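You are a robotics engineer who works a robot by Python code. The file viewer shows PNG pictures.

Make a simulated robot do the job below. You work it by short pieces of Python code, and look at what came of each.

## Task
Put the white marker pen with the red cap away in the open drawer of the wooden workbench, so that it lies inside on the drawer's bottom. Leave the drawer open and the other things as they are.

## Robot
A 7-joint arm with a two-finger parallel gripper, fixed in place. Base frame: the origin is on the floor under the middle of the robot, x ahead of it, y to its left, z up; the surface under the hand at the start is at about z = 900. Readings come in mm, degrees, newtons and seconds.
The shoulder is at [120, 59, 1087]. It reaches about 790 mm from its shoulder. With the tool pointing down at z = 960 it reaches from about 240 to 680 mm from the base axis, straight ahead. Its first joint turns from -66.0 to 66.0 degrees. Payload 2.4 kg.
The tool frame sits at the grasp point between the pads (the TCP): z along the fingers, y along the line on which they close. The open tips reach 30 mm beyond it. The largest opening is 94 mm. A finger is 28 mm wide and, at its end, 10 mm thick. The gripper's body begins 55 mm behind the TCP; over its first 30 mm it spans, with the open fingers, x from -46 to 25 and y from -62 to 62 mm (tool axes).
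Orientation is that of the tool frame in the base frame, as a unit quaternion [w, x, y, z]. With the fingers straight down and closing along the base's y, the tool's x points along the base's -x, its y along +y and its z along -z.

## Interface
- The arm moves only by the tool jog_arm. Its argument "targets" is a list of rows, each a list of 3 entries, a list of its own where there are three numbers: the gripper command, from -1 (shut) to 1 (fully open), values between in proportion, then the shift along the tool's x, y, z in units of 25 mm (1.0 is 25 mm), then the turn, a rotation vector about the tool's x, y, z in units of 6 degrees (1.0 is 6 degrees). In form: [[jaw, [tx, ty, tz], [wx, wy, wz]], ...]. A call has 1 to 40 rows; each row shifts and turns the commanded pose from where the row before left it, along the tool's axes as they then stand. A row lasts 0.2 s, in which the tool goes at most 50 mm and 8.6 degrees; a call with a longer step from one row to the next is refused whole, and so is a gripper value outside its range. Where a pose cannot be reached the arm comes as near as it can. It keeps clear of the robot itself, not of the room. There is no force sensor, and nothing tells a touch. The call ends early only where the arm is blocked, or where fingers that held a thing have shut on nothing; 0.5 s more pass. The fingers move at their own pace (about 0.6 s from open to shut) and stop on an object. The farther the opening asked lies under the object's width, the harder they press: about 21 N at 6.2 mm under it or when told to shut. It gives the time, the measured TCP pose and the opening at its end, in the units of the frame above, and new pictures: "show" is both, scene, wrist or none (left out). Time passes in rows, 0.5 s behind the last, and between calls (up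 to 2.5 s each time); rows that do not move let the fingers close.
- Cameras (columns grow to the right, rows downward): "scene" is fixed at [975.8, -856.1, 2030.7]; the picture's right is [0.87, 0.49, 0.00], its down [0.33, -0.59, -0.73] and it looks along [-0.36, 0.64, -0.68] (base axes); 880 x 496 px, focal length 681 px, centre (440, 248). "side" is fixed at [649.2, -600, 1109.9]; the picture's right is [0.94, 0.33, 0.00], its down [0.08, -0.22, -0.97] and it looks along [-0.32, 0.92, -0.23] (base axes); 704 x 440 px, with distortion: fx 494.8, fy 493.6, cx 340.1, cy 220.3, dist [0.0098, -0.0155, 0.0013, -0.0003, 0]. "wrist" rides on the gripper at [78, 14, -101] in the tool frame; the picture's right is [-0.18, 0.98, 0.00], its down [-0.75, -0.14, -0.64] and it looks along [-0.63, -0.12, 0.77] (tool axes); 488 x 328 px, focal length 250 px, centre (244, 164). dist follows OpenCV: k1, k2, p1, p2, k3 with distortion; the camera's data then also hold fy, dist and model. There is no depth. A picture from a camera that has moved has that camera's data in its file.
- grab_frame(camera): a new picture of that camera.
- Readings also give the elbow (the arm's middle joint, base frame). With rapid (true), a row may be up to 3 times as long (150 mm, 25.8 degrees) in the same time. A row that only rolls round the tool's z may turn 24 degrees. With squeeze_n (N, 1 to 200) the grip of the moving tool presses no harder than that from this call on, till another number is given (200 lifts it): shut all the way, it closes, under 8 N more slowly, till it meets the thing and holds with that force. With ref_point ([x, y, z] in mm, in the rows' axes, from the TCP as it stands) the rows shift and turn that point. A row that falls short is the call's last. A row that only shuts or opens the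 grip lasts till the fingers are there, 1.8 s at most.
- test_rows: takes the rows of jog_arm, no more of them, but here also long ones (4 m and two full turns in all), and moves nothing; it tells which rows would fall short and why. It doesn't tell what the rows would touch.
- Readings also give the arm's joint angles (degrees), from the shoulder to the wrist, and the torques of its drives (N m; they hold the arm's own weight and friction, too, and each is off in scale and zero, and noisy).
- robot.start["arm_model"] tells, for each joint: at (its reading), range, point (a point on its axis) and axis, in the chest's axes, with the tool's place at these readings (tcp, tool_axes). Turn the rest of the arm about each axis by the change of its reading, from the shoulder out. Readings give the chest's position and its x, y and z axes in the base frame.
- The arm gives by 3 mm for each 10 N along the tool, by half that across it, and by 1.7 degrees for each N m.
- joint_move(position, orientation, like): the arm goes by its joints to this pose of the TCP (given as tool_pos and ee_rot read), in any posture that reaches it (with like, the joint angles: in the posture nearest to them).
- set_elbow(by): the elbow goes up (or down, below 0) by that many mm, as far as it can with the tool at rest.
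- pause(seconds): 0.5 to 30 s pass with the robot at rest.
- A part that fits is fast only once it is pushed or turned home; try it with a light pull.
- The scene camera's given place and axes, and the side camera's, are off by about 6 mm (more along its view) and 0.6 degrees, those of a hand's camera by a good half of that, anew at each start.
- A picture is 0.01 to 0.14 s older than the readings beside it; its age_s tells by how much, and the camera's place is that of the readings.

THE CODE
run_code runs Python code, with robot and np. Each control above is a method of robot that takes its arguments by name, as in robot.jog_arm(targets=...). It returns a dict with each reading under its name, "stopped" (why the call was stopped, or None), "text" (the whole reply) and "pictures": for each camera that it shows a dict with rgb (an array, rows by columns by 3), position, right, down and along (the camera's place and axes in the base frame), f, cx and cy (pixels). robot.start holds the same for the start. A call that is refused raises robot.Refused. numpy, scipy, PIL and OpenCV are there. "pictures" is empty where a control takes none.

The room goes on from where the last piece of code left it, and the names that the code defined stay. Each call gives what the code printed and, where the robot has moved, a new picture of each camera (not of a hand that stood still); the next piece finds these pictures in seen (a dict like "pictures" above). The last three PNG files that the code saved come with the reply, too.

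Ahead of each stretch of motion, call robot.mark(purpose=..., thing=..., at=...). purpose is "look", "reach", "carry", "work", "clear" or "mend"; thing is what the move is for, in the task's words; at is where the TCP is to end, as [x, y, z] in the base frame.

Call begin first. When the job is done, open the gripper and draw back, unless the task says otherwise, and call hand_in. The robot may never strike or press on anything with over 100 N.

Request:
begin()

```text
The code runs in /workdir/runs/start0.
t: 0.0
tool_pos: [271.8, 341.9, 1168.3]
ee_rot: [0.0, 0.0, 1.0, -0.001]
width: 94.0
joint angles: [-26.2, -35.7, 5.4, 99.1, 0.0, 75.5, 61.9]
joint torques: [-0.14, 0.06, -6.26, -5.66, -0.01, 0.01, 0.02]
elbow: [144.6, 106.8, 1404.9]
chest position: [-0.1, 0.7, 1119.7]
chest axes: [[1.0, 0.0, 0.0], [0.0, 1.0, 0.0], [0.0, 0.0, 1.0]]
at 0 s; pictures: scene, wrist, side
```

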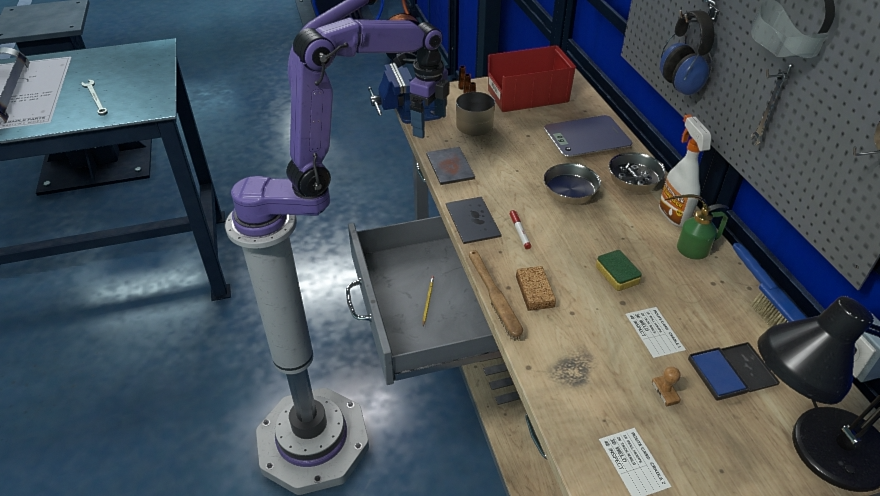

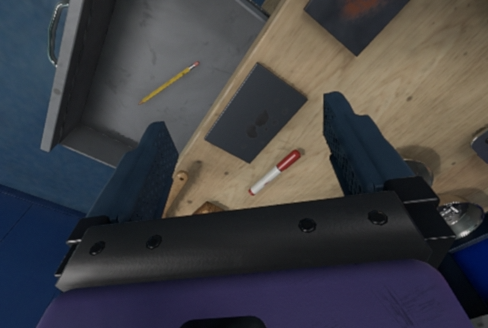

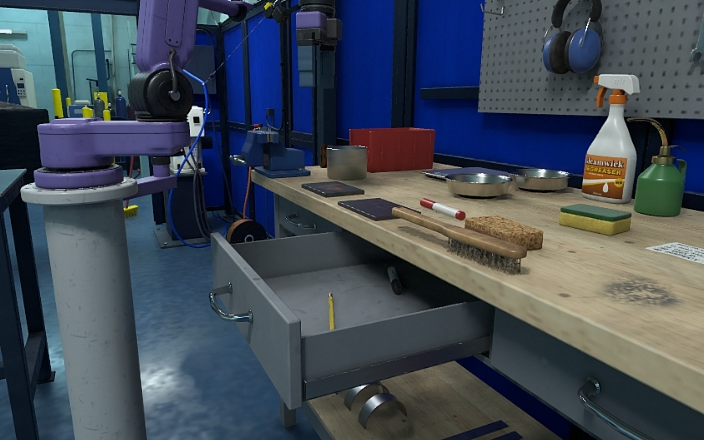

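```python
import numpy as np, cv2
from PIL import Image
s=robot.start
print({k:v for k,v in s.items() if k not in('pictures','text')})
for k,p in s['pictures'].items():
    print(k,{a:b for a,b in p.items() if a!='rgb'})
def crop(p,box,sc,name):
    im=Image.fromarray(np.asarray(p['rgb']).astype('uint8')).crop(box)
    im=im.resize((im.width*sc,im.height*sc),Image.BICUBIC); im.save(name)
P=s['pictures']
crop(P['scene'],(430,180,590,300),7,'a.png')
crop(P['side'],(330,160,530,280),6,'b.png')
crop(P['wrist'],(120,30,360,230),5,'c.png')
```

```text
{'stopped': None, 't': 0.0, 'tool_pos': [271.8, 341.9, 1168.3], 'ee_rot': [0.0, 0.0, 1.0, -0.001], 'width': 94.0, 'joint angles': [-26.2, -35.7, 5.4, 99.1, 0.0, 75.5, 61.9], 'joint torques': [-0.14, 0.06, -6.26, -5.66, -0.01, 0.01, 0.02], 'elbow': [144.6, 106.8, 1404.9], 'chest position': [-0.1, 0.7, 1119.7], 'chest axes': [[1.0, 0.0, 0.0], [0.0, 1.0, 0.0], [0.0, 0.0, 1.0]], 'arm_model': {'at': [-26.18, -35.72, 5.36, 99.13, -0.01, 75.5, 61.9], 'range': [[-64.0, 64.0], [-129.0, 129.0], [-84.0, 118.0], [2.0, 147.0], [-164.0, 164.0], [-115.0, 115.0], [-172.0, 172.0]], 'point': [[0.0, 0.0, -113.0], [120.3, 59.1, -33.0], [120.3, 59.1, 0.0], [145.5, 106.4, 287.5], [187.9, 185.7, 291.6], [271.2, 341.8, 245.8], [271.2, 341.8, 182.8]], 'axis': [[0.0, 0.0, -1.0], [0.0, 0.0, -1.0], [-0.8821, 0.4711, 0.0], [-0.8821, 0.4711, 0.0], [0.4561, 0.854, -0.2503], [-0.8821, 0.471, -0.0001], [0.0001, 0.0, -1.0]], 'slides': [False, False, False, False, False, False, False], 'tcp': [271.2, 341.8, 47.8], 'tool_axes': [[-1.0, 0.0, -0.0001], [0.0, 1.0, 0.0], [0.0001, 0.0, -1.0]]}}
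scene {'position': array([ 975.8, -856.1, 2030.7]), 'right': array([0.8728, 0.4881, 0.    ]), 'down': array([ 0.3322, -0.594 , -0.7326]), 'along': array([-0.3576,  0.6394, -0.6806]), 'f': 681.4, 'cx': 440.0, 'cy': 248.0, 'age_s': 0.119}
wrist {'position': array([ 193.4,  355.6, 1269.1]), 'right': array([1.843e-01, 9.829e-01, 5.000e-04]), 'down': array([ 0.753 , -0.1416,  0.6426]), 'along': array([ 0.6316, -0.1181, -0.7662]), 'f': 250.5, 'cx': 244.0, 'cy': 164.0, 'age_s': 0.096}
side {'position': array([ 649.2, -600. , 1109.9]), 'right': array([0.9433, 0.332 , 0.    ]), 'down': array([ 0.0774, -0.2199, -0.9724]), 'along': array([-0.3228,  0.9173, -0.2331]), 'f': 494.8, 'cx': 340.1, 'cy': 220.3, 'fy': 493.6, 'dist': array([ 0.0098, -0.0155,  0.0013, -0.0003,  0.    ]), 'model': 'radial', 'age_s': 0.111}
at 0 s; pictures: a.png, b.png, c.png
```

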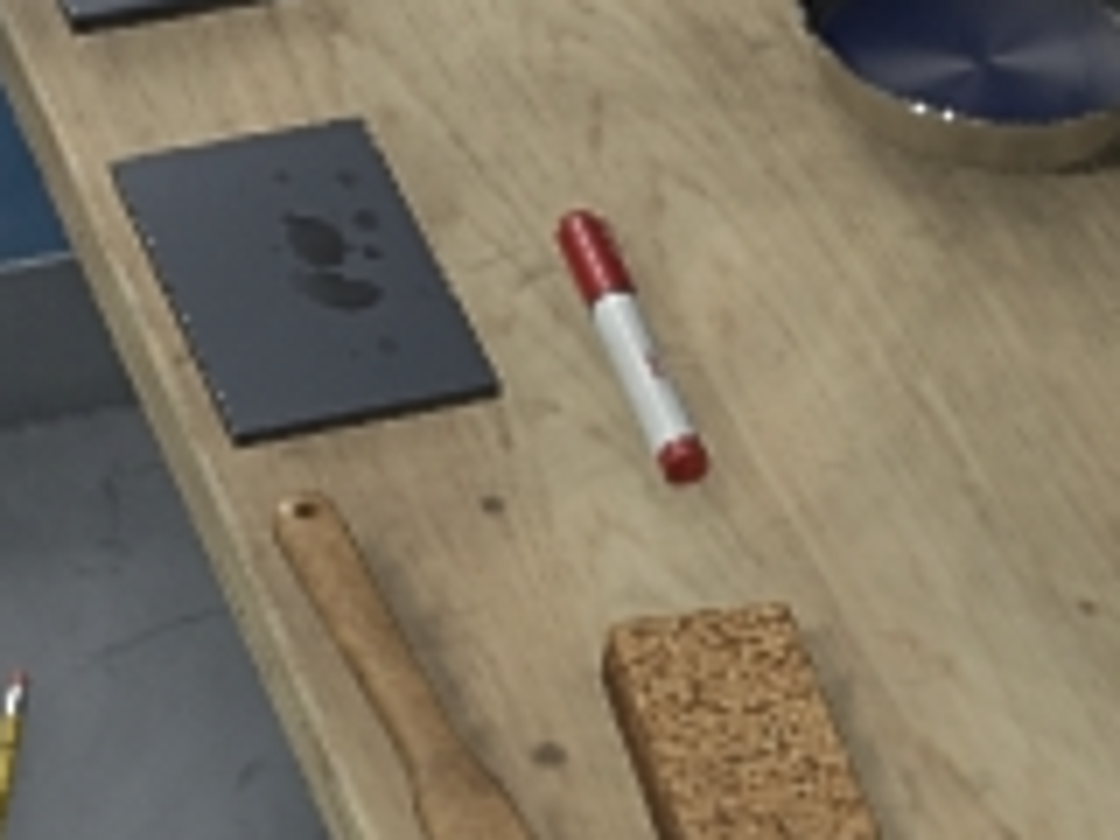

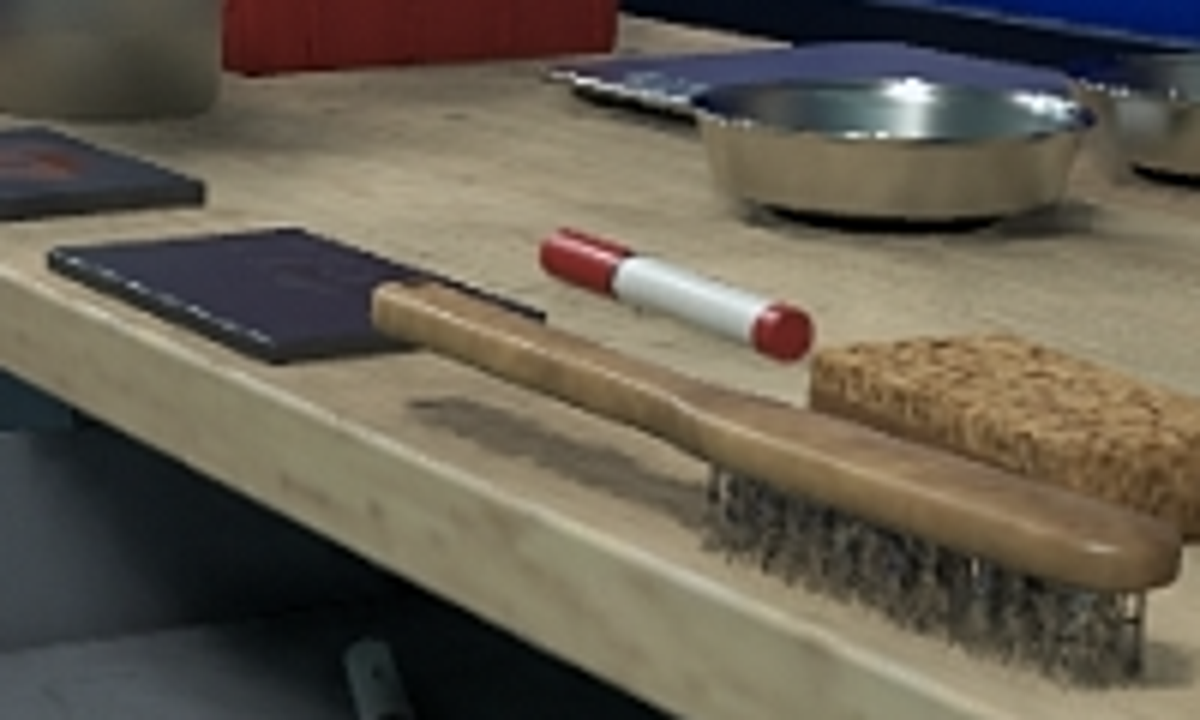

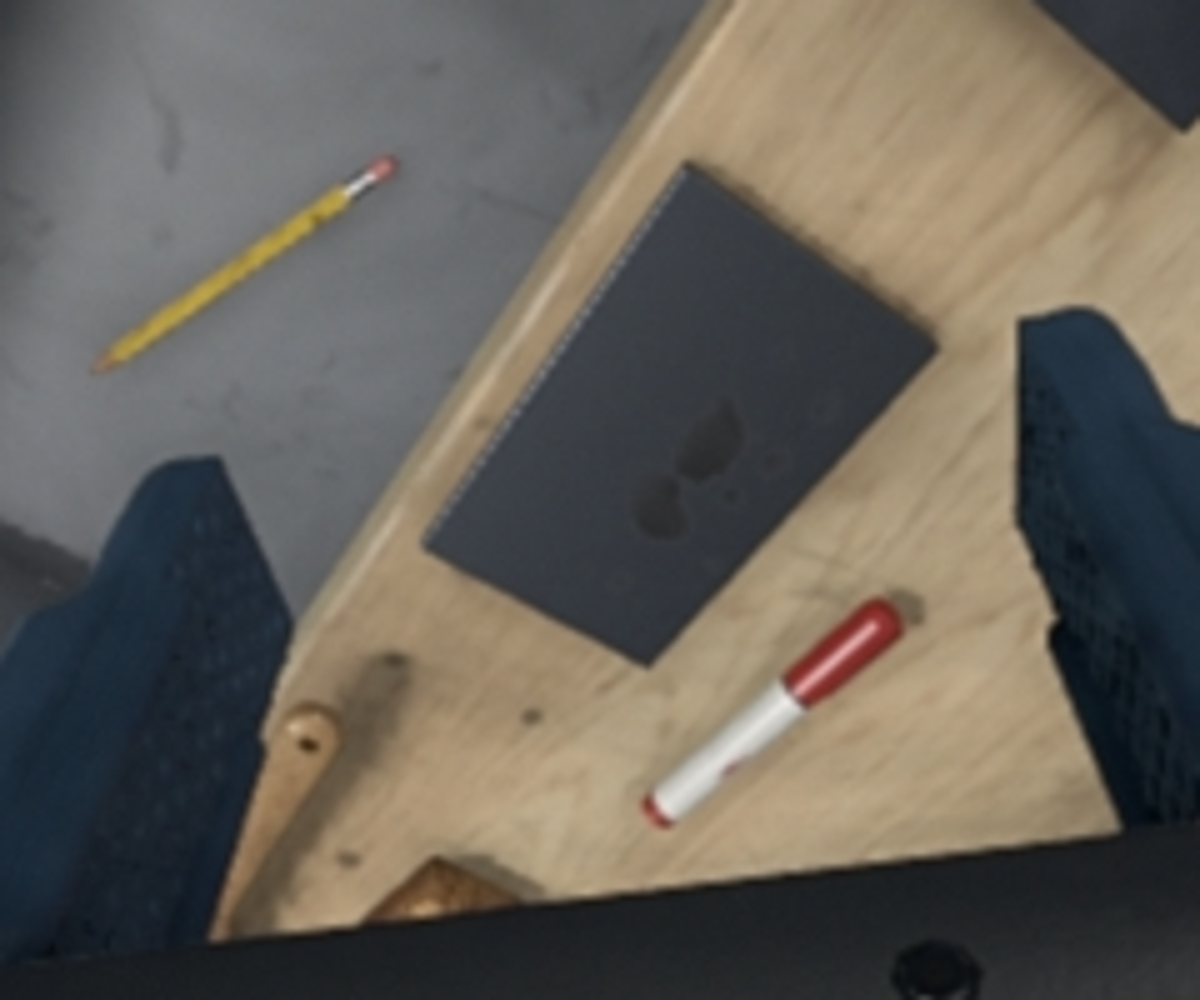

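```python
def ray(p,u,v):
    if 'dist' in p:
        K=np.array([[p['f'],0,p['cx']],[0,p['fy'],p['cy']],[0,0,1]])
        x,y=cv2.undistortPoints(np.array([[[u,v]]],float),K,np.array(p['dist'])).ravel()
    else: x,y=(u-p['cx'])/p['f'],(v-p['cy'])/p['f']
    d=p['right']*x+p['down']*y+p['along']; return np.array(p['position']),d/np.linalg.norm(d)
def tri(obs):
    A=np.zeros((3,3));b=np.zeros(3);R=[ray(*o) for o in obs]
    for o,d in R:
        M=np.eye(3)-np.outer(d,d);A+=M;b+=M@o
    x=np.linalg.solve(A,b)
    return x.round(1),[round(np.linalg.norm(np.cross(x-o,d)),1) for o,d in R]
def onz(p,u,v,z):
    o,d=ray(p,u,v);return (o+d*(z-o[2])/d[2]).round(1)
def proj(p,X):
    d=np.array(X)-p['position'];z=d@p['along']
    return (p['cx']+p['f']*(d@p['right'])/z,p['cy']+p.get('fy',p['f'])*(d@p['down'])/z)
sc=lambda u,v:(P['scene'],430+u/7,180+v/7)
sd=lambda u,v:(P['side'],330+u/6,160+v/6)
wr=lambda u,v:(P['wrist'],120+u/5,30+v/5)
for n,o in dict(cap=[sc(577,222),sd(555,250),wr(890,610)],end=[sc(684,464),sd(785,333),wr(655,812)],joint=[sc(611,300),sd(622,275),wr(795,693)],
  pl1=[sc(113,165),sd(50,250),wr(688,163)],pl2=[sc(360,118),sd(298,229),wr(938,347)],pl3=[sc(499,385),sd(546,315),wr(650,667)],pl4=[sc(236,436),sd(277,347),wr(424,545)]).items():
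    print(n,tri(o),[onz(*a,909 if n[0]!='p' else 906) for a in o])
crop(P['scene'],(330,200,520,400),5,'a.png')
crop(P['side'],(190,210,520,420),4,'b.png')
crop(P['wrist'],(20,0,300,190),4,'c.png')
```

```text
cap (array([479.9, 402.6, 910.3]), [np.float64(4.1), np.float64(3.2), np.float64(1.7)]) [array([481.9, 407.8, 909. ]), array([476.7, 403.6, 909. ]), array([480.5, 401. , 909. ])]
end (array([567.4, 302.1, 910. ]), [np.float64(3.7), np.float64(2.9), np.float64(1.7)]) [array([569.1, 306.9, 909. ]), array([565.2, 299. , 909. ]), array([568.5, 300.2, 909. ])]
joint (array([509.8, 365.3, 912.3]), [np.float64(4.8), np.float64(4.7), np.float64(2.0)]) [array([510.9, 373.9, 909. ]), array([505.1, 368.9, 909. ]), array([513.8, 363.5, 909. ])]
pl1 (array([312.9, 353.9, 907.2]), [np.float64(4.0), np.float64(3.1), np.float64(1.1)]) [array([315.7, 356.9, 906. ]), array([307.5, 359.8, 906. ]), array([312.6, 353. , 906. ])]
pl2 (array([382.3, 422.3, 907.3]), [np.float64(3.3), np.float64(1.9), np.float64(1.6)]) [array([383.5, 426.9, 906. ]), array([379.3, 426.3, 906. ]), array([382.1, 421.1, 906. ])]
pl3 (array([492.6, 312.3, 907.1]), [np.float64(3.0), np.float64(2.4), np.float64(1.1)]) [array([494.2, 315.9, 906. ]), array([490.2, 313.2, 906. ]), array([493.4, 311. , 906. ])]
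pl4 (array([423.7, 244. , 906.5]), [np.float64(2.9), np.float64(2.4), np.float64(1.0)]) [array([425.5, 246.8, 906. ]), array([421.9, 242.1, 906. ]), array([424.1, 242.9, 906. ])]
at 0 s; pictures: a.png, b.png, c.png
```

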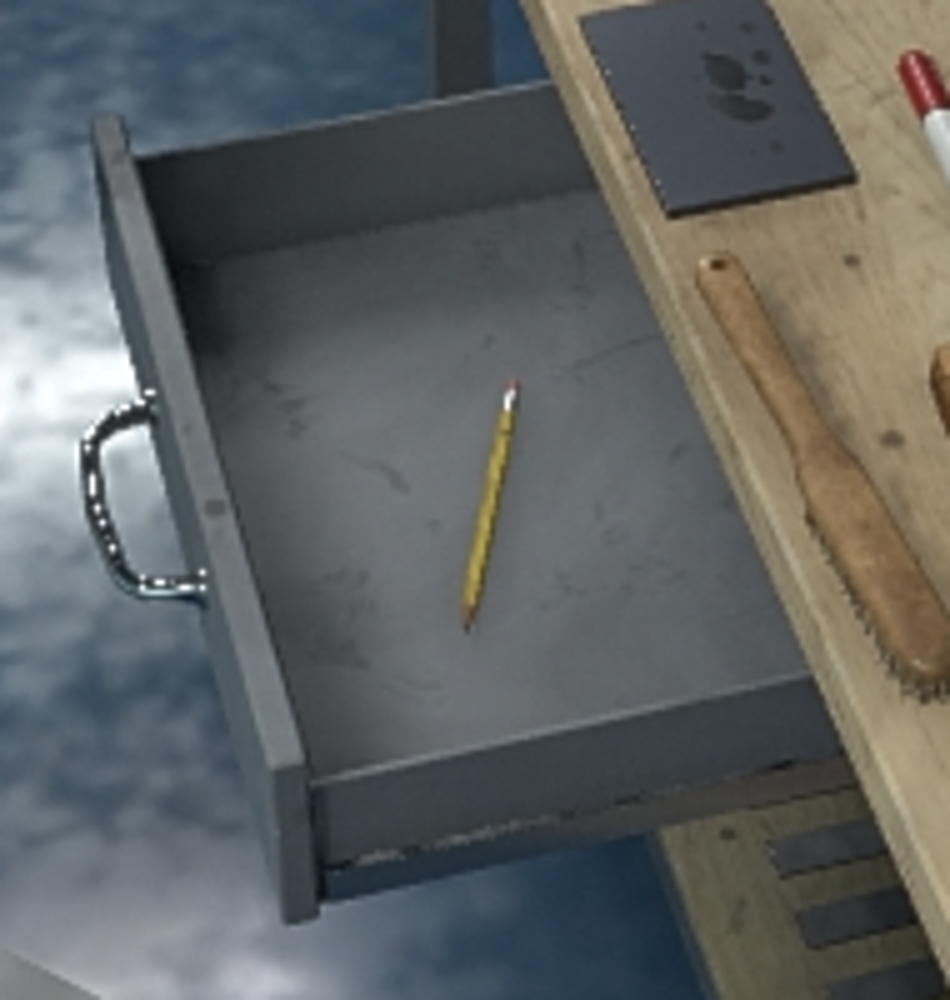

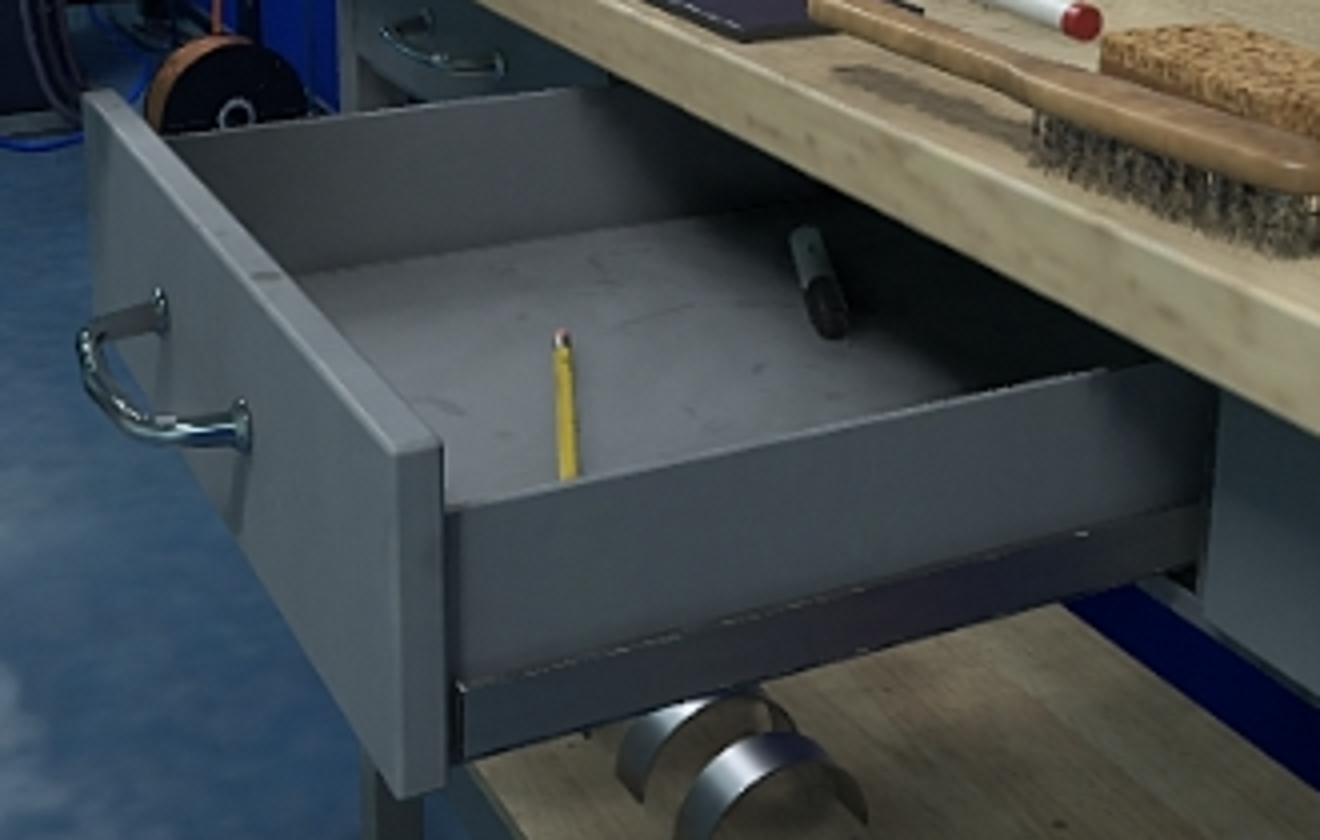

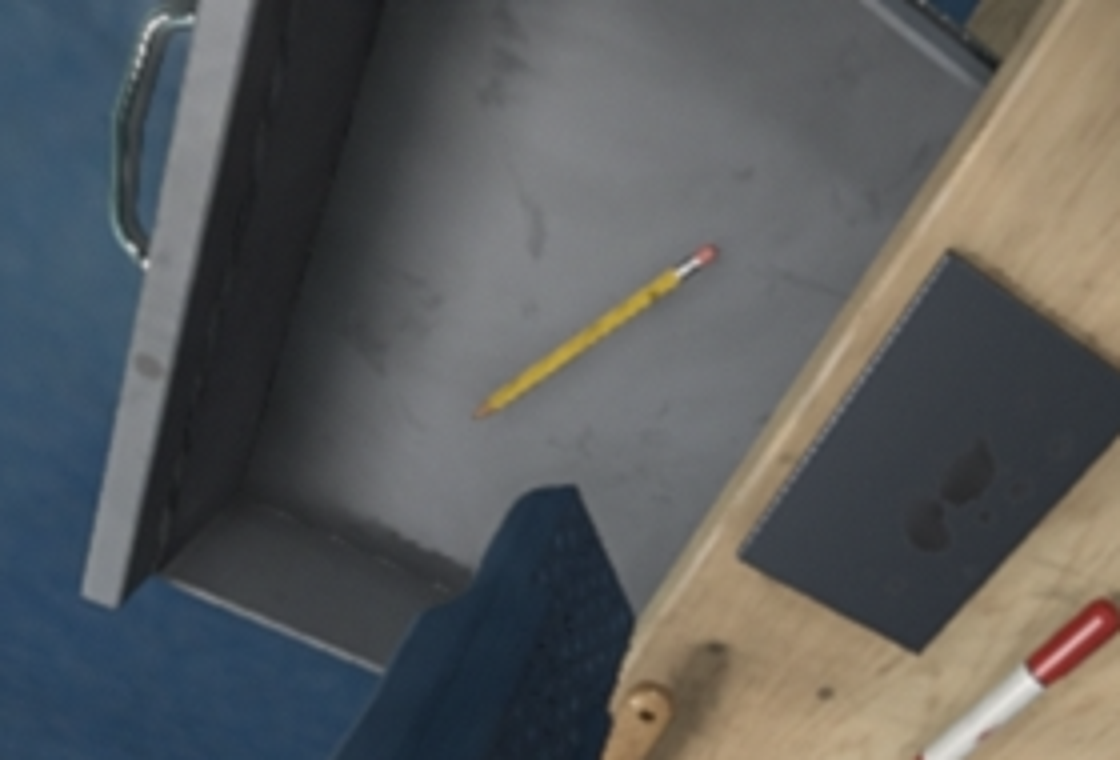

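```python
sc=lambda u,v:(P['scene'],330+u/5,200+v/5)
sd=lambda u,v:(P['side'],190+u/4,210+v/4)
wr=lambda u,v:(P['wrist'],20+u/4,v/4)
for n,o in dict(eraser=[sc(513,384),sd(562,333),wr(712,251)],tip=[sc(467,630),wr(474,417)],
 frontNearOut=[sc(274,768),sd(394,453),wr(82,596)],frontNearIn=[sc(305,764),sd(443,443),wr(118,606)],
 frontFarOut=[sc(92,120),sd(83,94)],frontFarIn=[sc(121,116),sd(113,90)],
 spot=[sc(215,508),sd(264,276),wr(148,366)],
 sideNearTop=[sc(312,784),sd(447,512),wr(160,576)],sideFarTop=[sc(137,160),sd(165,138)],
 scratch=[sc(400,482),sd(455,408),wr(535,240)], sc2=[sc(434,525),sd(502,435),wr(529,308)]).items():
    print(n,tri(o))
print('edge',[onz(*a,900) for a in [sc(545,0),sc(950,850),wr(1062,0),wr(640,640),sd(520,0),sd(1320,370)]])
for z in (760,770,780):
  print(z,'floor',[onz(*a,z) for a in [sc(180,268),sc(595,188),sd(295,275),sd(700,215),wr(243,490),wr(385,0),wr(470,570)]])
  print('  dark',[onz(*a,z+9) for a in [sd(805,237),sd(832,322)]])
```

```text
eraser (array([339.9, 234.7, 753.4]), [np.float64(3.2), np.float64(3.8), np.float64(1.0)])
tip (array([404.9,  77.4, 753.7]), [np.float64(2.0), np.float64(2.0)])
frontNearOut (array([ 416. , -108.4,  856.5]), [np.float64(4.0), np.float64(4.5), np.float64(1.2)])
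frontNearIn (array([426.1, -97.3, 855.1]), [np.float64(2.8), np.float64(3.5), np.float64(0.9)])
frontFarOut (array([ 98.5, 208.9, 856. ]), [np.float64(4.6), np.float64(4.6)])
frontFarIn (array([110. , 218.5, 856.6]), [np.float64(5.0), np.float64(5.0)])
spot (array([310.8,   6.1, 858.5]), [np.float64(3.6), np.float64(4.9), np.float64(1.6)])
sideNearTop (array([424.6, -89.5, 829.9]), [np.float64(2.1), np.float64(4.7), np.float64(2.9)])
sideFarTop (array([130.1, 215.7, 835.3]), [np.float64(3.4), np.float64(3.4)])
scratch (array([321. , 148.4, 748.4]), [np.float64(4.2), np.float64(3.4), np.float64(1.2)])
sc2 (array([351.8, 130.9, 748.4]), [np.float64(4.3), np.float64(4.5), np.float64(1.2)])
edge [array([288.6, 367.2, 900. ]), array([703.3, -33.8, 900. ]), array([246. , 398.3, 900. ]), array([465.5, 181.2, 900. ]), array([291.4, 296. , 900. ]), array([666.5, -67.4, 900. ])]
760 floor [array([143.6, 220.1, 760. ]), array([309.3, 387.1, 760. ]), array([187.8, 244.4, 760. ]), array([354.3, 404.3, 760. ]), array([418.9, -73.1, 760. ]), array([212.5, 129.7, 760. ]), array([496.2,  31. , 760. ])]
  dark [array([424. , 362.1, 769. ]), array([464.2, 249.2, 769. ])]
770 floor [array([150.2, 211.6, 770. ]), array([314.5, 377.3, 770. ]), array([201. , 220.3, 770. ]), array([362.8, 375.6, 770. ]), array([414.5, -64.7, 770. ]), array([212.2, 134.2, 770. ]), array([490.2,  37.4, 770. ])]
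  dark [array([430.6, 333.9, 779. ]), array([469.6, 224.3, 779. ])]
780 floor [array([156.7, 203.1, 780. ]), array([319.7, 367.5, 780. ]), array([214.1, 196.1, 780. ]), array([371.2, 346.9, 780. ]), array([410.1, -56.3, 780. ]), array([211.8, 138.6, 780. ]), array([484.3,  43.8, 780. ])]
  dark [array([437.2, 305.6, 789. ]), array([475.1, 199.4, 789. ])]
at 0 s; pictures: none, as the robot has not moved
```

```python
from scipy.spatial.transform import Rotation as Ro, Slerp
def Rq(q): return Ro.from_quat([q[1],q[2],q[3],q[0]])
def Rdown(ang):  # tool x heading in base (deg)
    a=np.radians(ang);x=np.array([np.cos(a),np.sin(a),0]);z=np.array([0,0,-1.]);return Ro.from_matrix(np.c_[x,np.cross(z,x),z])
def rows_from(p0,R0,poses):
    rows=[];p=np.array(p0,float);R=R0
    for q,Q,j in poses:
        t=R.inv().apply(np.array(q)-p)/25;w=np.degrees((R.inv()*Q).as_rotvec())/6
        rows.append([float(j),[float(a) for a in t],[float(a) for a in w]]);p=np.array(q,float);R=Q
    return rows
def bez(ctrl,t):
    c=[np.array(a,float) for a in ctrl]
    while len(c)>1:c=[a*(1-t)+b*t for a,b in zip(c,c[1:])]
    return c[0]
def path(ctrl,R0,R1,j0,j1,n):
    T=np.linspace(0,1,400);pts=np.array([bez(ctrl,t) for t in T]);L=np.r_[0,np.cumsum(np.linalg.norm(np.diff(pts,axis=0),axis=1))]
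    sl=Slerp([0,1],Ro.concatenate([R0,R1]));out=[]
    for i in range(1,n+1):
        t=i/n;e=0.5-0.5*np.cos(np.pi*t)
        out.append((np.array([np.interp(e*L[-1],L,pts[:,k]) for k in range(3)]),sl(min(e,1)),j0+(j1-j0)*e))
    return out
un=lambda u,n,z:np.array([(u+n)/2**.5,(n-u)/2**.5,z])
p0=np.array(s['tool_pos']);R0=Rq(s['ee_rot'])
Rg=Rdown(131);Rd=Rdown(135)
G=np.array([524,351,932.]);D=un(50,330,781)
print(D)
pl=[(G+[0,0,70],Rg,0),(G,Rg,0),(G+[0,0,70],Rg,0),(D+[0,0,220],Rd,0),(D+[0,0,100],Rd,0),(D,Rd,0)]
r=robot.test_rows(targets=rows_from(p0,R0,pl));print(r['text'])
crop(P['scene'],(280,0,500,240),4,'a.png')
crop(P['side'],(240,0,400,170),5,'b.png')
```

```text
[268.70057685 197.98989873 781.        ]
every row is in reach
at 0 s; pictures: scene, wrist, side, a.png, b.png
```

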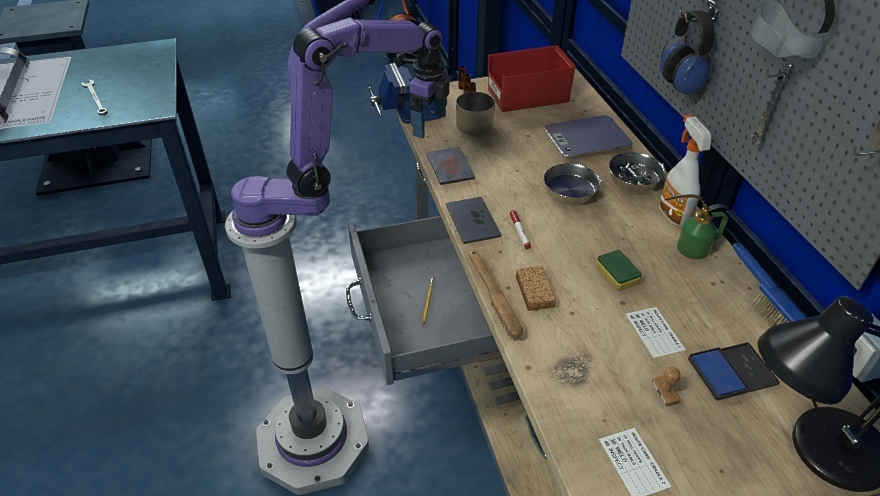

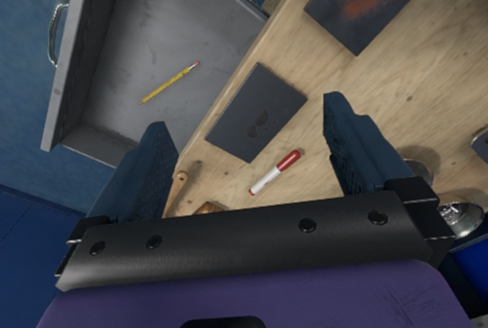

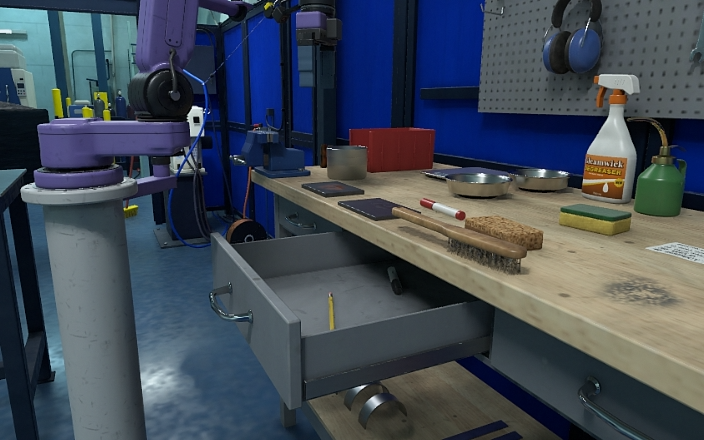

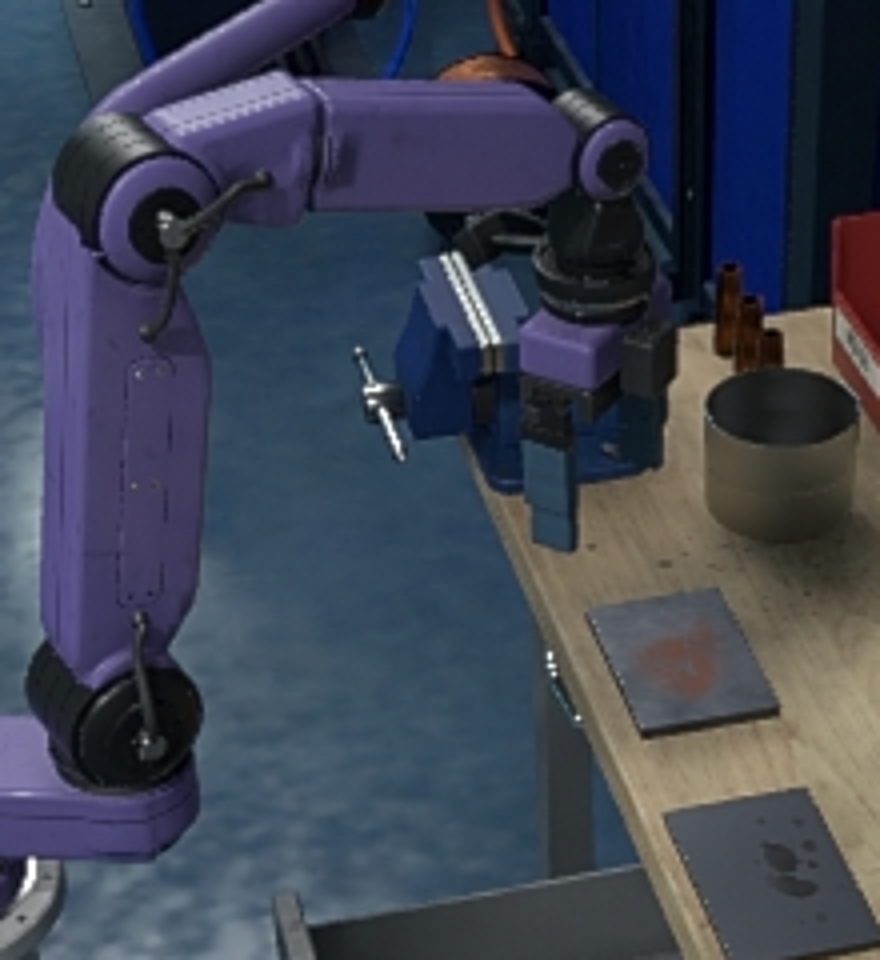

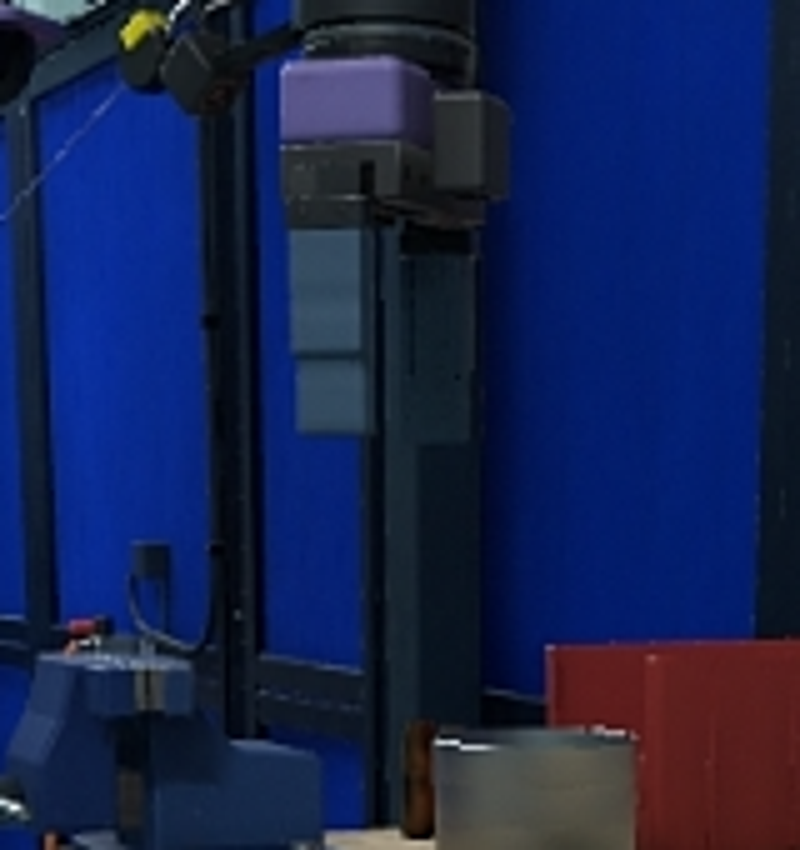

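```python
robot.mark(purpose="reach",thing="white marker pen with the red cap",at=[524,351,933])
A=np.array([524,351,985.])
rows=rows_from(p0,R0,path([p0,[524,351,1110],A],R0,Rg,1,0.05,13))
print(robot.test_rows(targets=rows)['text'])
r=robot.jog_arm(targets=rows,show='both');print(r['text'])
W1=r['pictures']['wrist']
crop(W1,(120,30,380,230),5,'a.png')
```

```text
every row is in reach
t: 3.0
tool_pos: [524.4, 352.0, 984.7]
ee_rot: [-0.002, 0.414, 0.91, 0.003]
width: 49.0
joint angles: [-23.7, -12.8, 52.2, 63.9, 0.3, 63.8, 85.3]
joint torques: [-0.41, -0.06, -11.96, -5.09, 0.02, -0.14, 0.05]
elbow: [322.8, 200.8, 1275.9]
joints allow a turn about the tool's z of: [90.0, -260.0]
chest position: [-0.1, 0.7, 1119.7]
chest axes: [[1.0, 0.0, 0.0], [0.0, 1.0, 0.0], [0.0, 0.0, 1.0]]
at 3 s; pictures: scene, wrist, side, a.png
```

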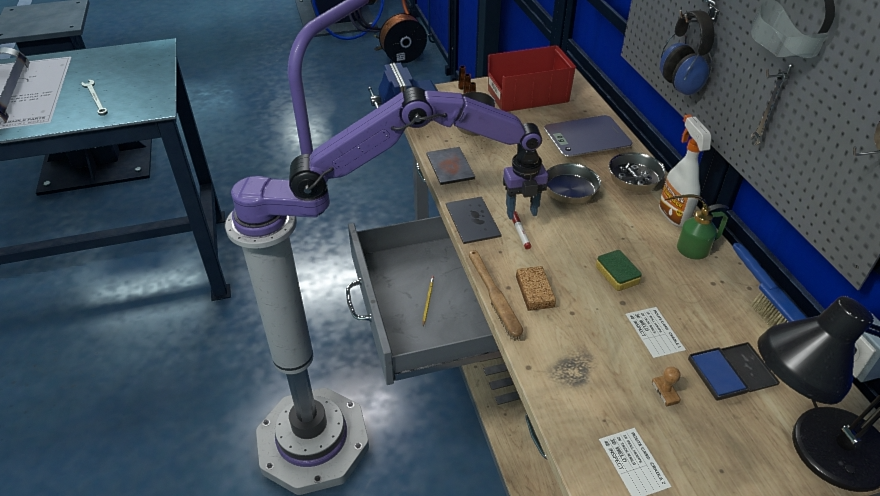

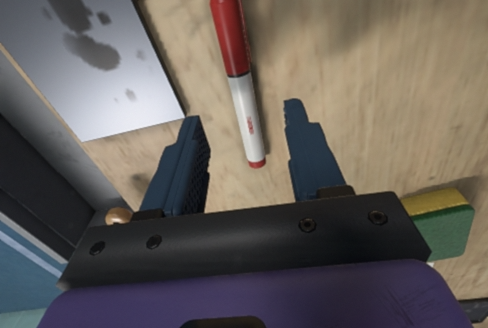

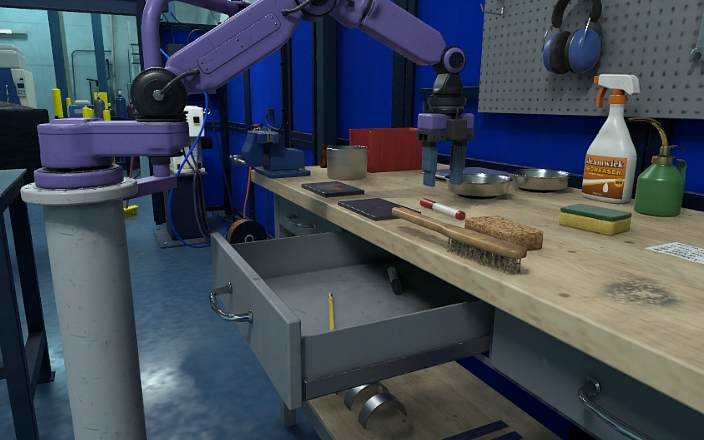

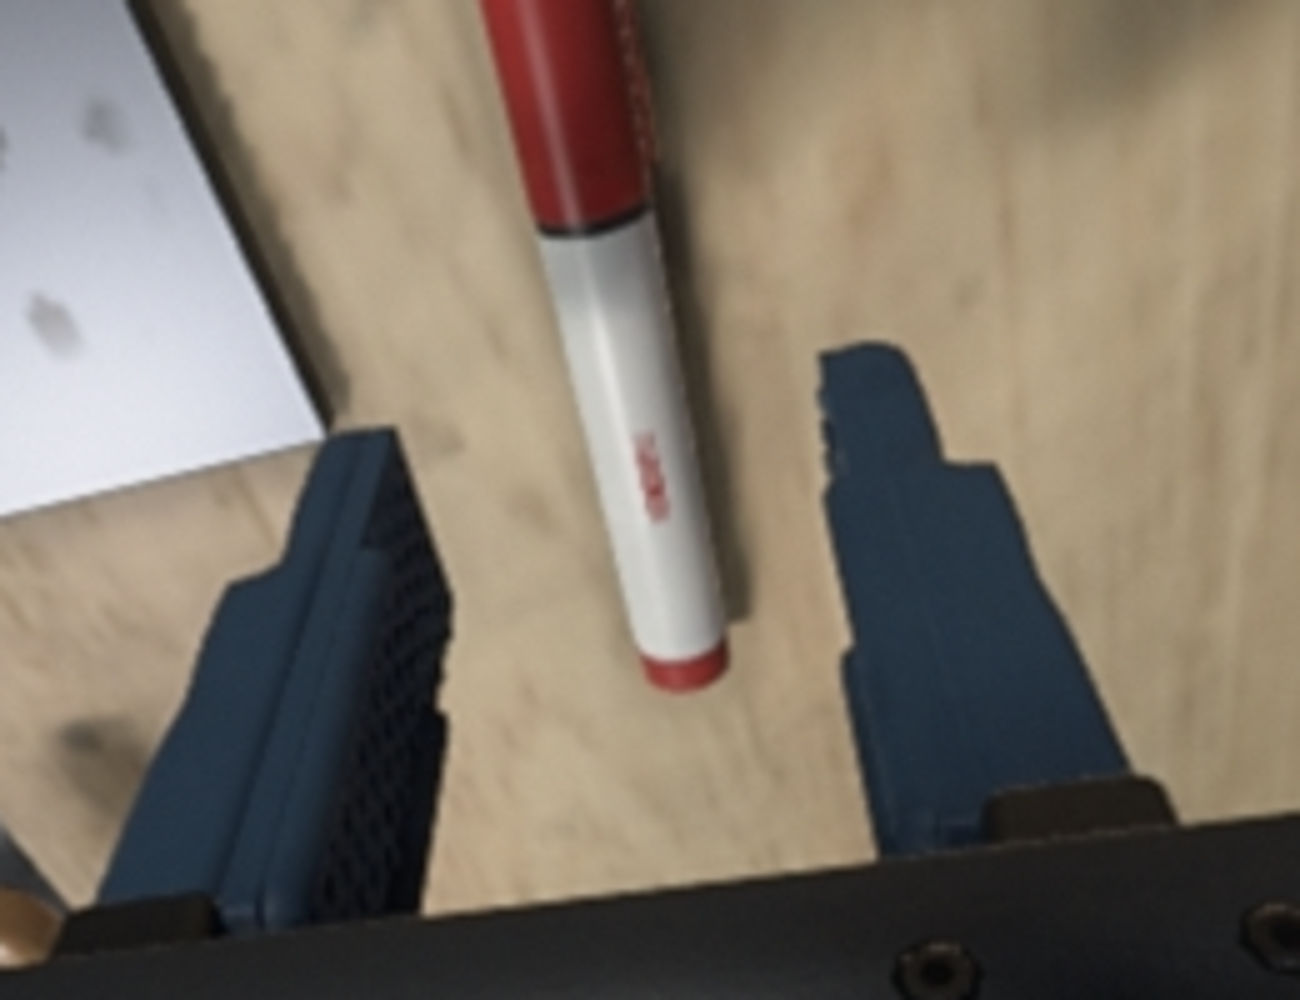

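```python
w1=lambda u,v:(W1,120+u/5,30+v/5)
w0=lambda u,v:(P['wrist'],120+u/5,30+v/5)
pc=np.array(r['tool_pos']);Rc=Rq(r['ee_rot'])
for a,b in [((481,0),(634,0)),((541,240),(653,215)),((637,650),(725,630))]:
    A_,B_=onz(*w1(*a),910),onz(*w1(*b),910);m=(A_+B_)/2
    print(m,Rc.inv().apply(m-pc).round(1),Rc.inv().apply(A_-B_).round(1))
print('plate corner',tri([w1(326,437),w0(650,667)]),tri([(W1,82,141.5),w0(424,545)]))
print('label',tri([w1(652,480),w0(738,765)]))
print('joint top',tri([w1(595,232),w0(797,696)]))
# finger tips as predicted
for y in(-24.5,24.5):
    X=pc+Rc.apply([14,y,30]);u,v=proj(W1,X);print((u-120)*5,(v-30)*5, proj(seen['side'],pc+Rc.apply([-14,y,30])))
crop(seen['side'],(400,130,490,230),10,'a.png')
```

```text
[495.55 383.9  910.  ] [42.5 -1.1 75. ] [  3.6 -19.   -0.1]
[514.25 361.25 910.  ] [13.2 -1.9 74.8] [ -0.5 -16.3  -0.1]
[564.1  304.35 910.  ] [-62.5  -1.7  74.3] [ -1.6 -16.3  -0.1]
plate corner (array([493.3, 310.2, 907.3]), [np.float64(1.2), np.float64(1.2)]) (array([425.2, 241.9, 905.7]), [np.float64(1.0), np.float64(1.0)])
label (array([537.8, 336.9, 920.7]), [np.float64(1.5), np.float64(1.5)])
joint top (array([513.2, 362.9, 912.7]), [np.float64(1.4), np.float64(1.4)])
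398.35335510037055 401.03683927963516 (np.float64(436.43788544069355), np.float64(186.90454829010923))
822.3303089764437 327.3150044409977 (np.float64(458.4629795958391), np.float64(185.2280452090328))
at 3 s; pictures: a.png
```

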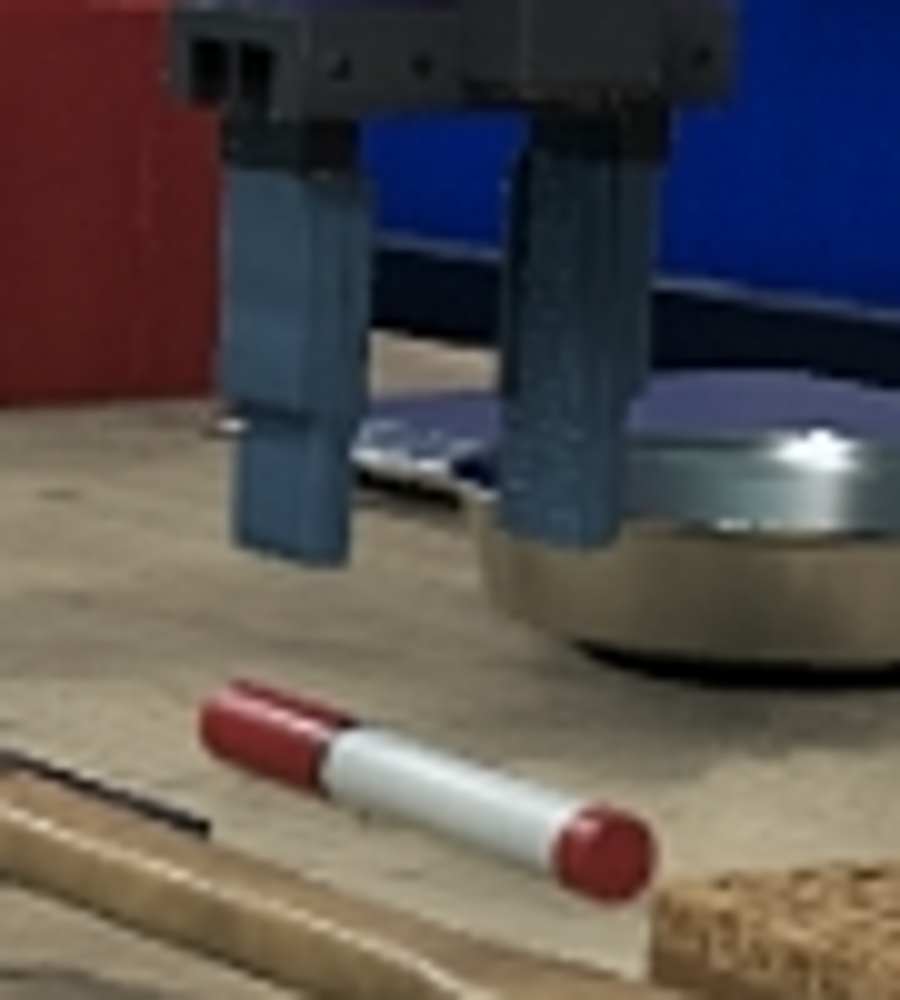

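```python
G=A+Rg.apply([-2,-1.3,0]);G[2]=933
robot.mark(purpose="reach",thing="white marker pen with the red cap",at=[float(a) for a in G.round(1)])
rows=rows_from(A,Rg,path([A,G],Rg,Rg,0.05,0.05,5)+[(G,Rg,0.05),(G,Rg,-1)])
r=robot.jog_arm(targets=rows,show='both');print(r['text'])
W2=r['pictures']['wrist']
crop(W2,(120,0,380,230),4,'a.png')
f=robot.grab_frame(camera='side');crop(f['pictures']['side'],(400,150,490,240),10,'b.png')
```

```text
t: 5.2
tool_pos: [524.6, 347.6, 932.8]
ee_rot: [-0.002, 0.414, 0.91, 0.002]
width: 15.6
joint angles: [-23.3, -12.9, 57.0, 66.3, 0.3, 56.5, 85.0]
joint torques: [-0.22, 0.01, -12.0, -5.46, -0.02, 0.0, 0.0]
elbow: [332.0, 205.1, 1254.9]
joints allow a turn about the tool's z of: [90.0, -260.0]
chest position: [-0.1, 0.7, 1119.7]
chest axes: [[1.0, 0.0, 0.0], [0.0, 1.0, 0.0], [0.0, 0.0, 1.0]]
at 5 s; pictures: scene, wrist, side, a.png, b.png
```

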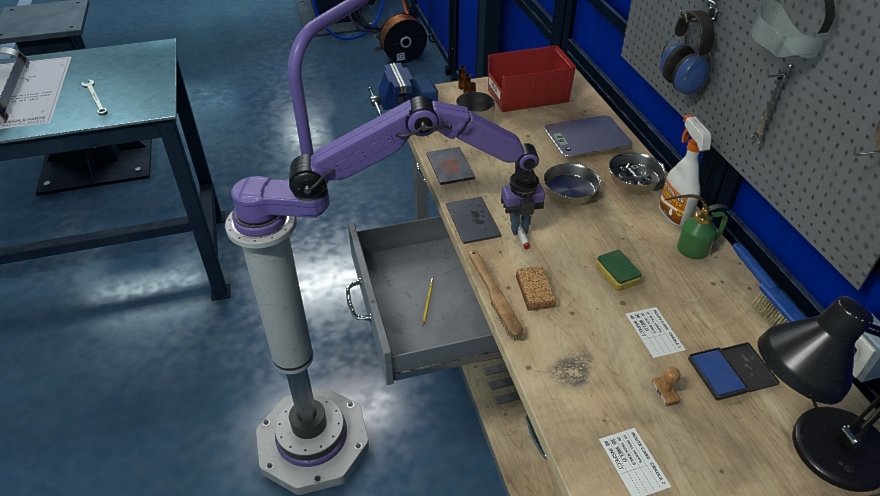

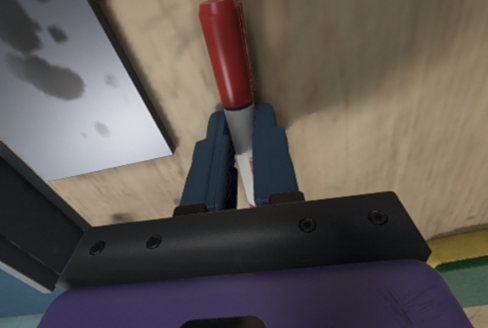

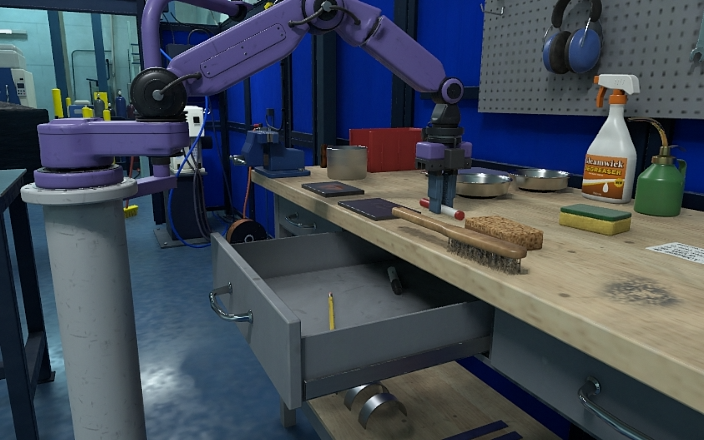

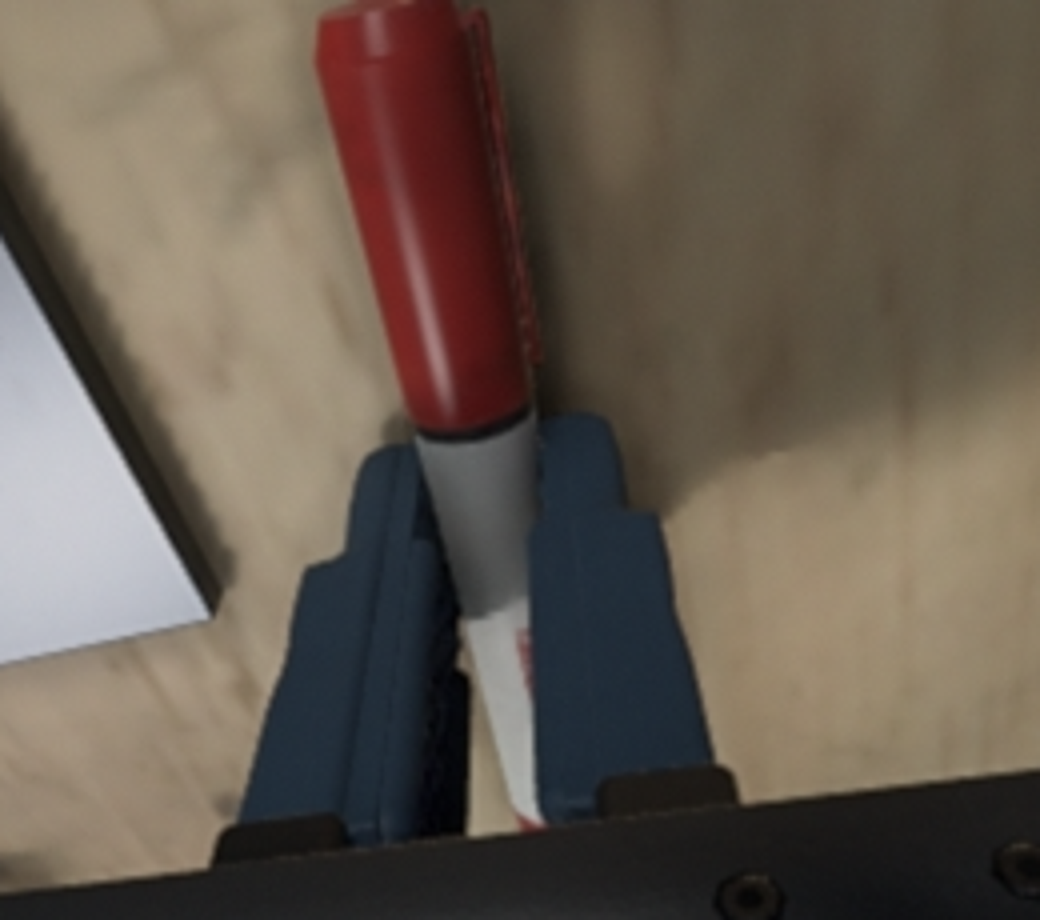

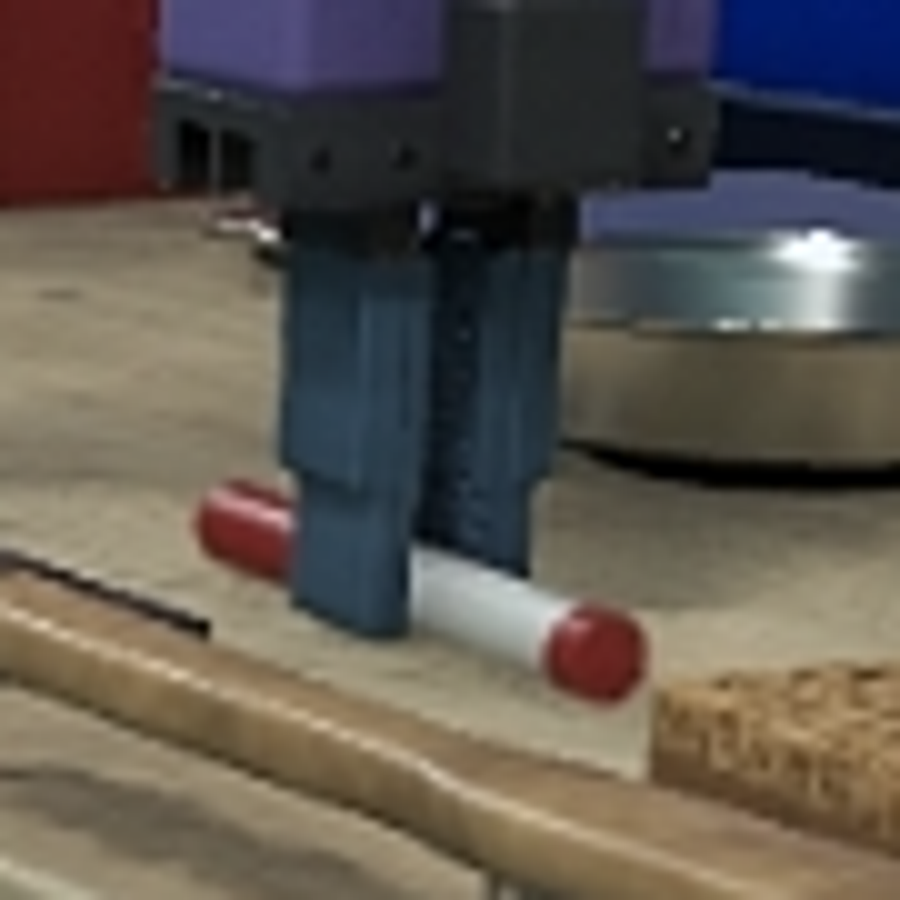

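```python
D=un(55,328,782);D1=D.copy();D1[2]=835
pp=path([G,G+[0,0,150],np.r_[D[:2],1110],np.r_[D[:2],990],D1],Rg,Rd,-1,-1,20)
for q,_,_ in pp: print(round((q[0]-q[1])/2**.5),round((q[0]+q[1])/2**.5),round(q[2]),end=' | ')
rows=rows_from(G,Rg,pp)
t=robot.test_rows(targets=rows)['text'];print(t)
if 'every row is in reach' in t:
    robot.mark(purpose="carry",thing="white marker pen with the red cap",at=[float(a) for a in D.round(1)])
    r=robot.jog_arm(targets=rows,show='both');print(r['text'])
    W3=r['pictures']['wrist'];crop(W3,(0,0,488,328),3,'a.png')
    f=robot.grab_frame(camera='side');crop(f['pictures']['side'],(220,180,420,350),6,'b.png')
```

```text
124 617 936 | 124 616 946 | 123 613 961 | 121 605 980 | 118 590 1001 | 112 568 1021 | 105 538 1037 | 97 503 1048 | 88 465 1052 | 79 427 1047 | 70 391 1032 | 63 362 1006 | 59 344 974 | 57 335 941 | 56 330 910 | 55 329 884 | 55 328 863 | 55 328 848 | 55 328 838 | 55 328 835 | every row is in reach
t: 9.6
tool_pos: [270.6, 194.7, 832.3]
ee_rot: [-0.001, 0.385, 0.923, -0.001]
width: 15.6
joint angles: [-3.0, -50.8, 46.4, 138.6, -1.0, -4.8, 100.1]
joint torques: [0.11, -0.12, -7.55, 0.33, -0.02, -0.12, -0.02]
elbow: [271.8, 189.3, 1301.5]
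joints allow a turn about the tool's z of: [80.0, -360.0]
chest position: [-0.1, 0.7, 1119.7]
chest axes: [[1.0, 0.0, 0.0], [0.0, 1.0, 0.0], [0.0, 0.0, 1.0]]
at 10 s; pictures: scene, wrist, side, a.png, b.png
```

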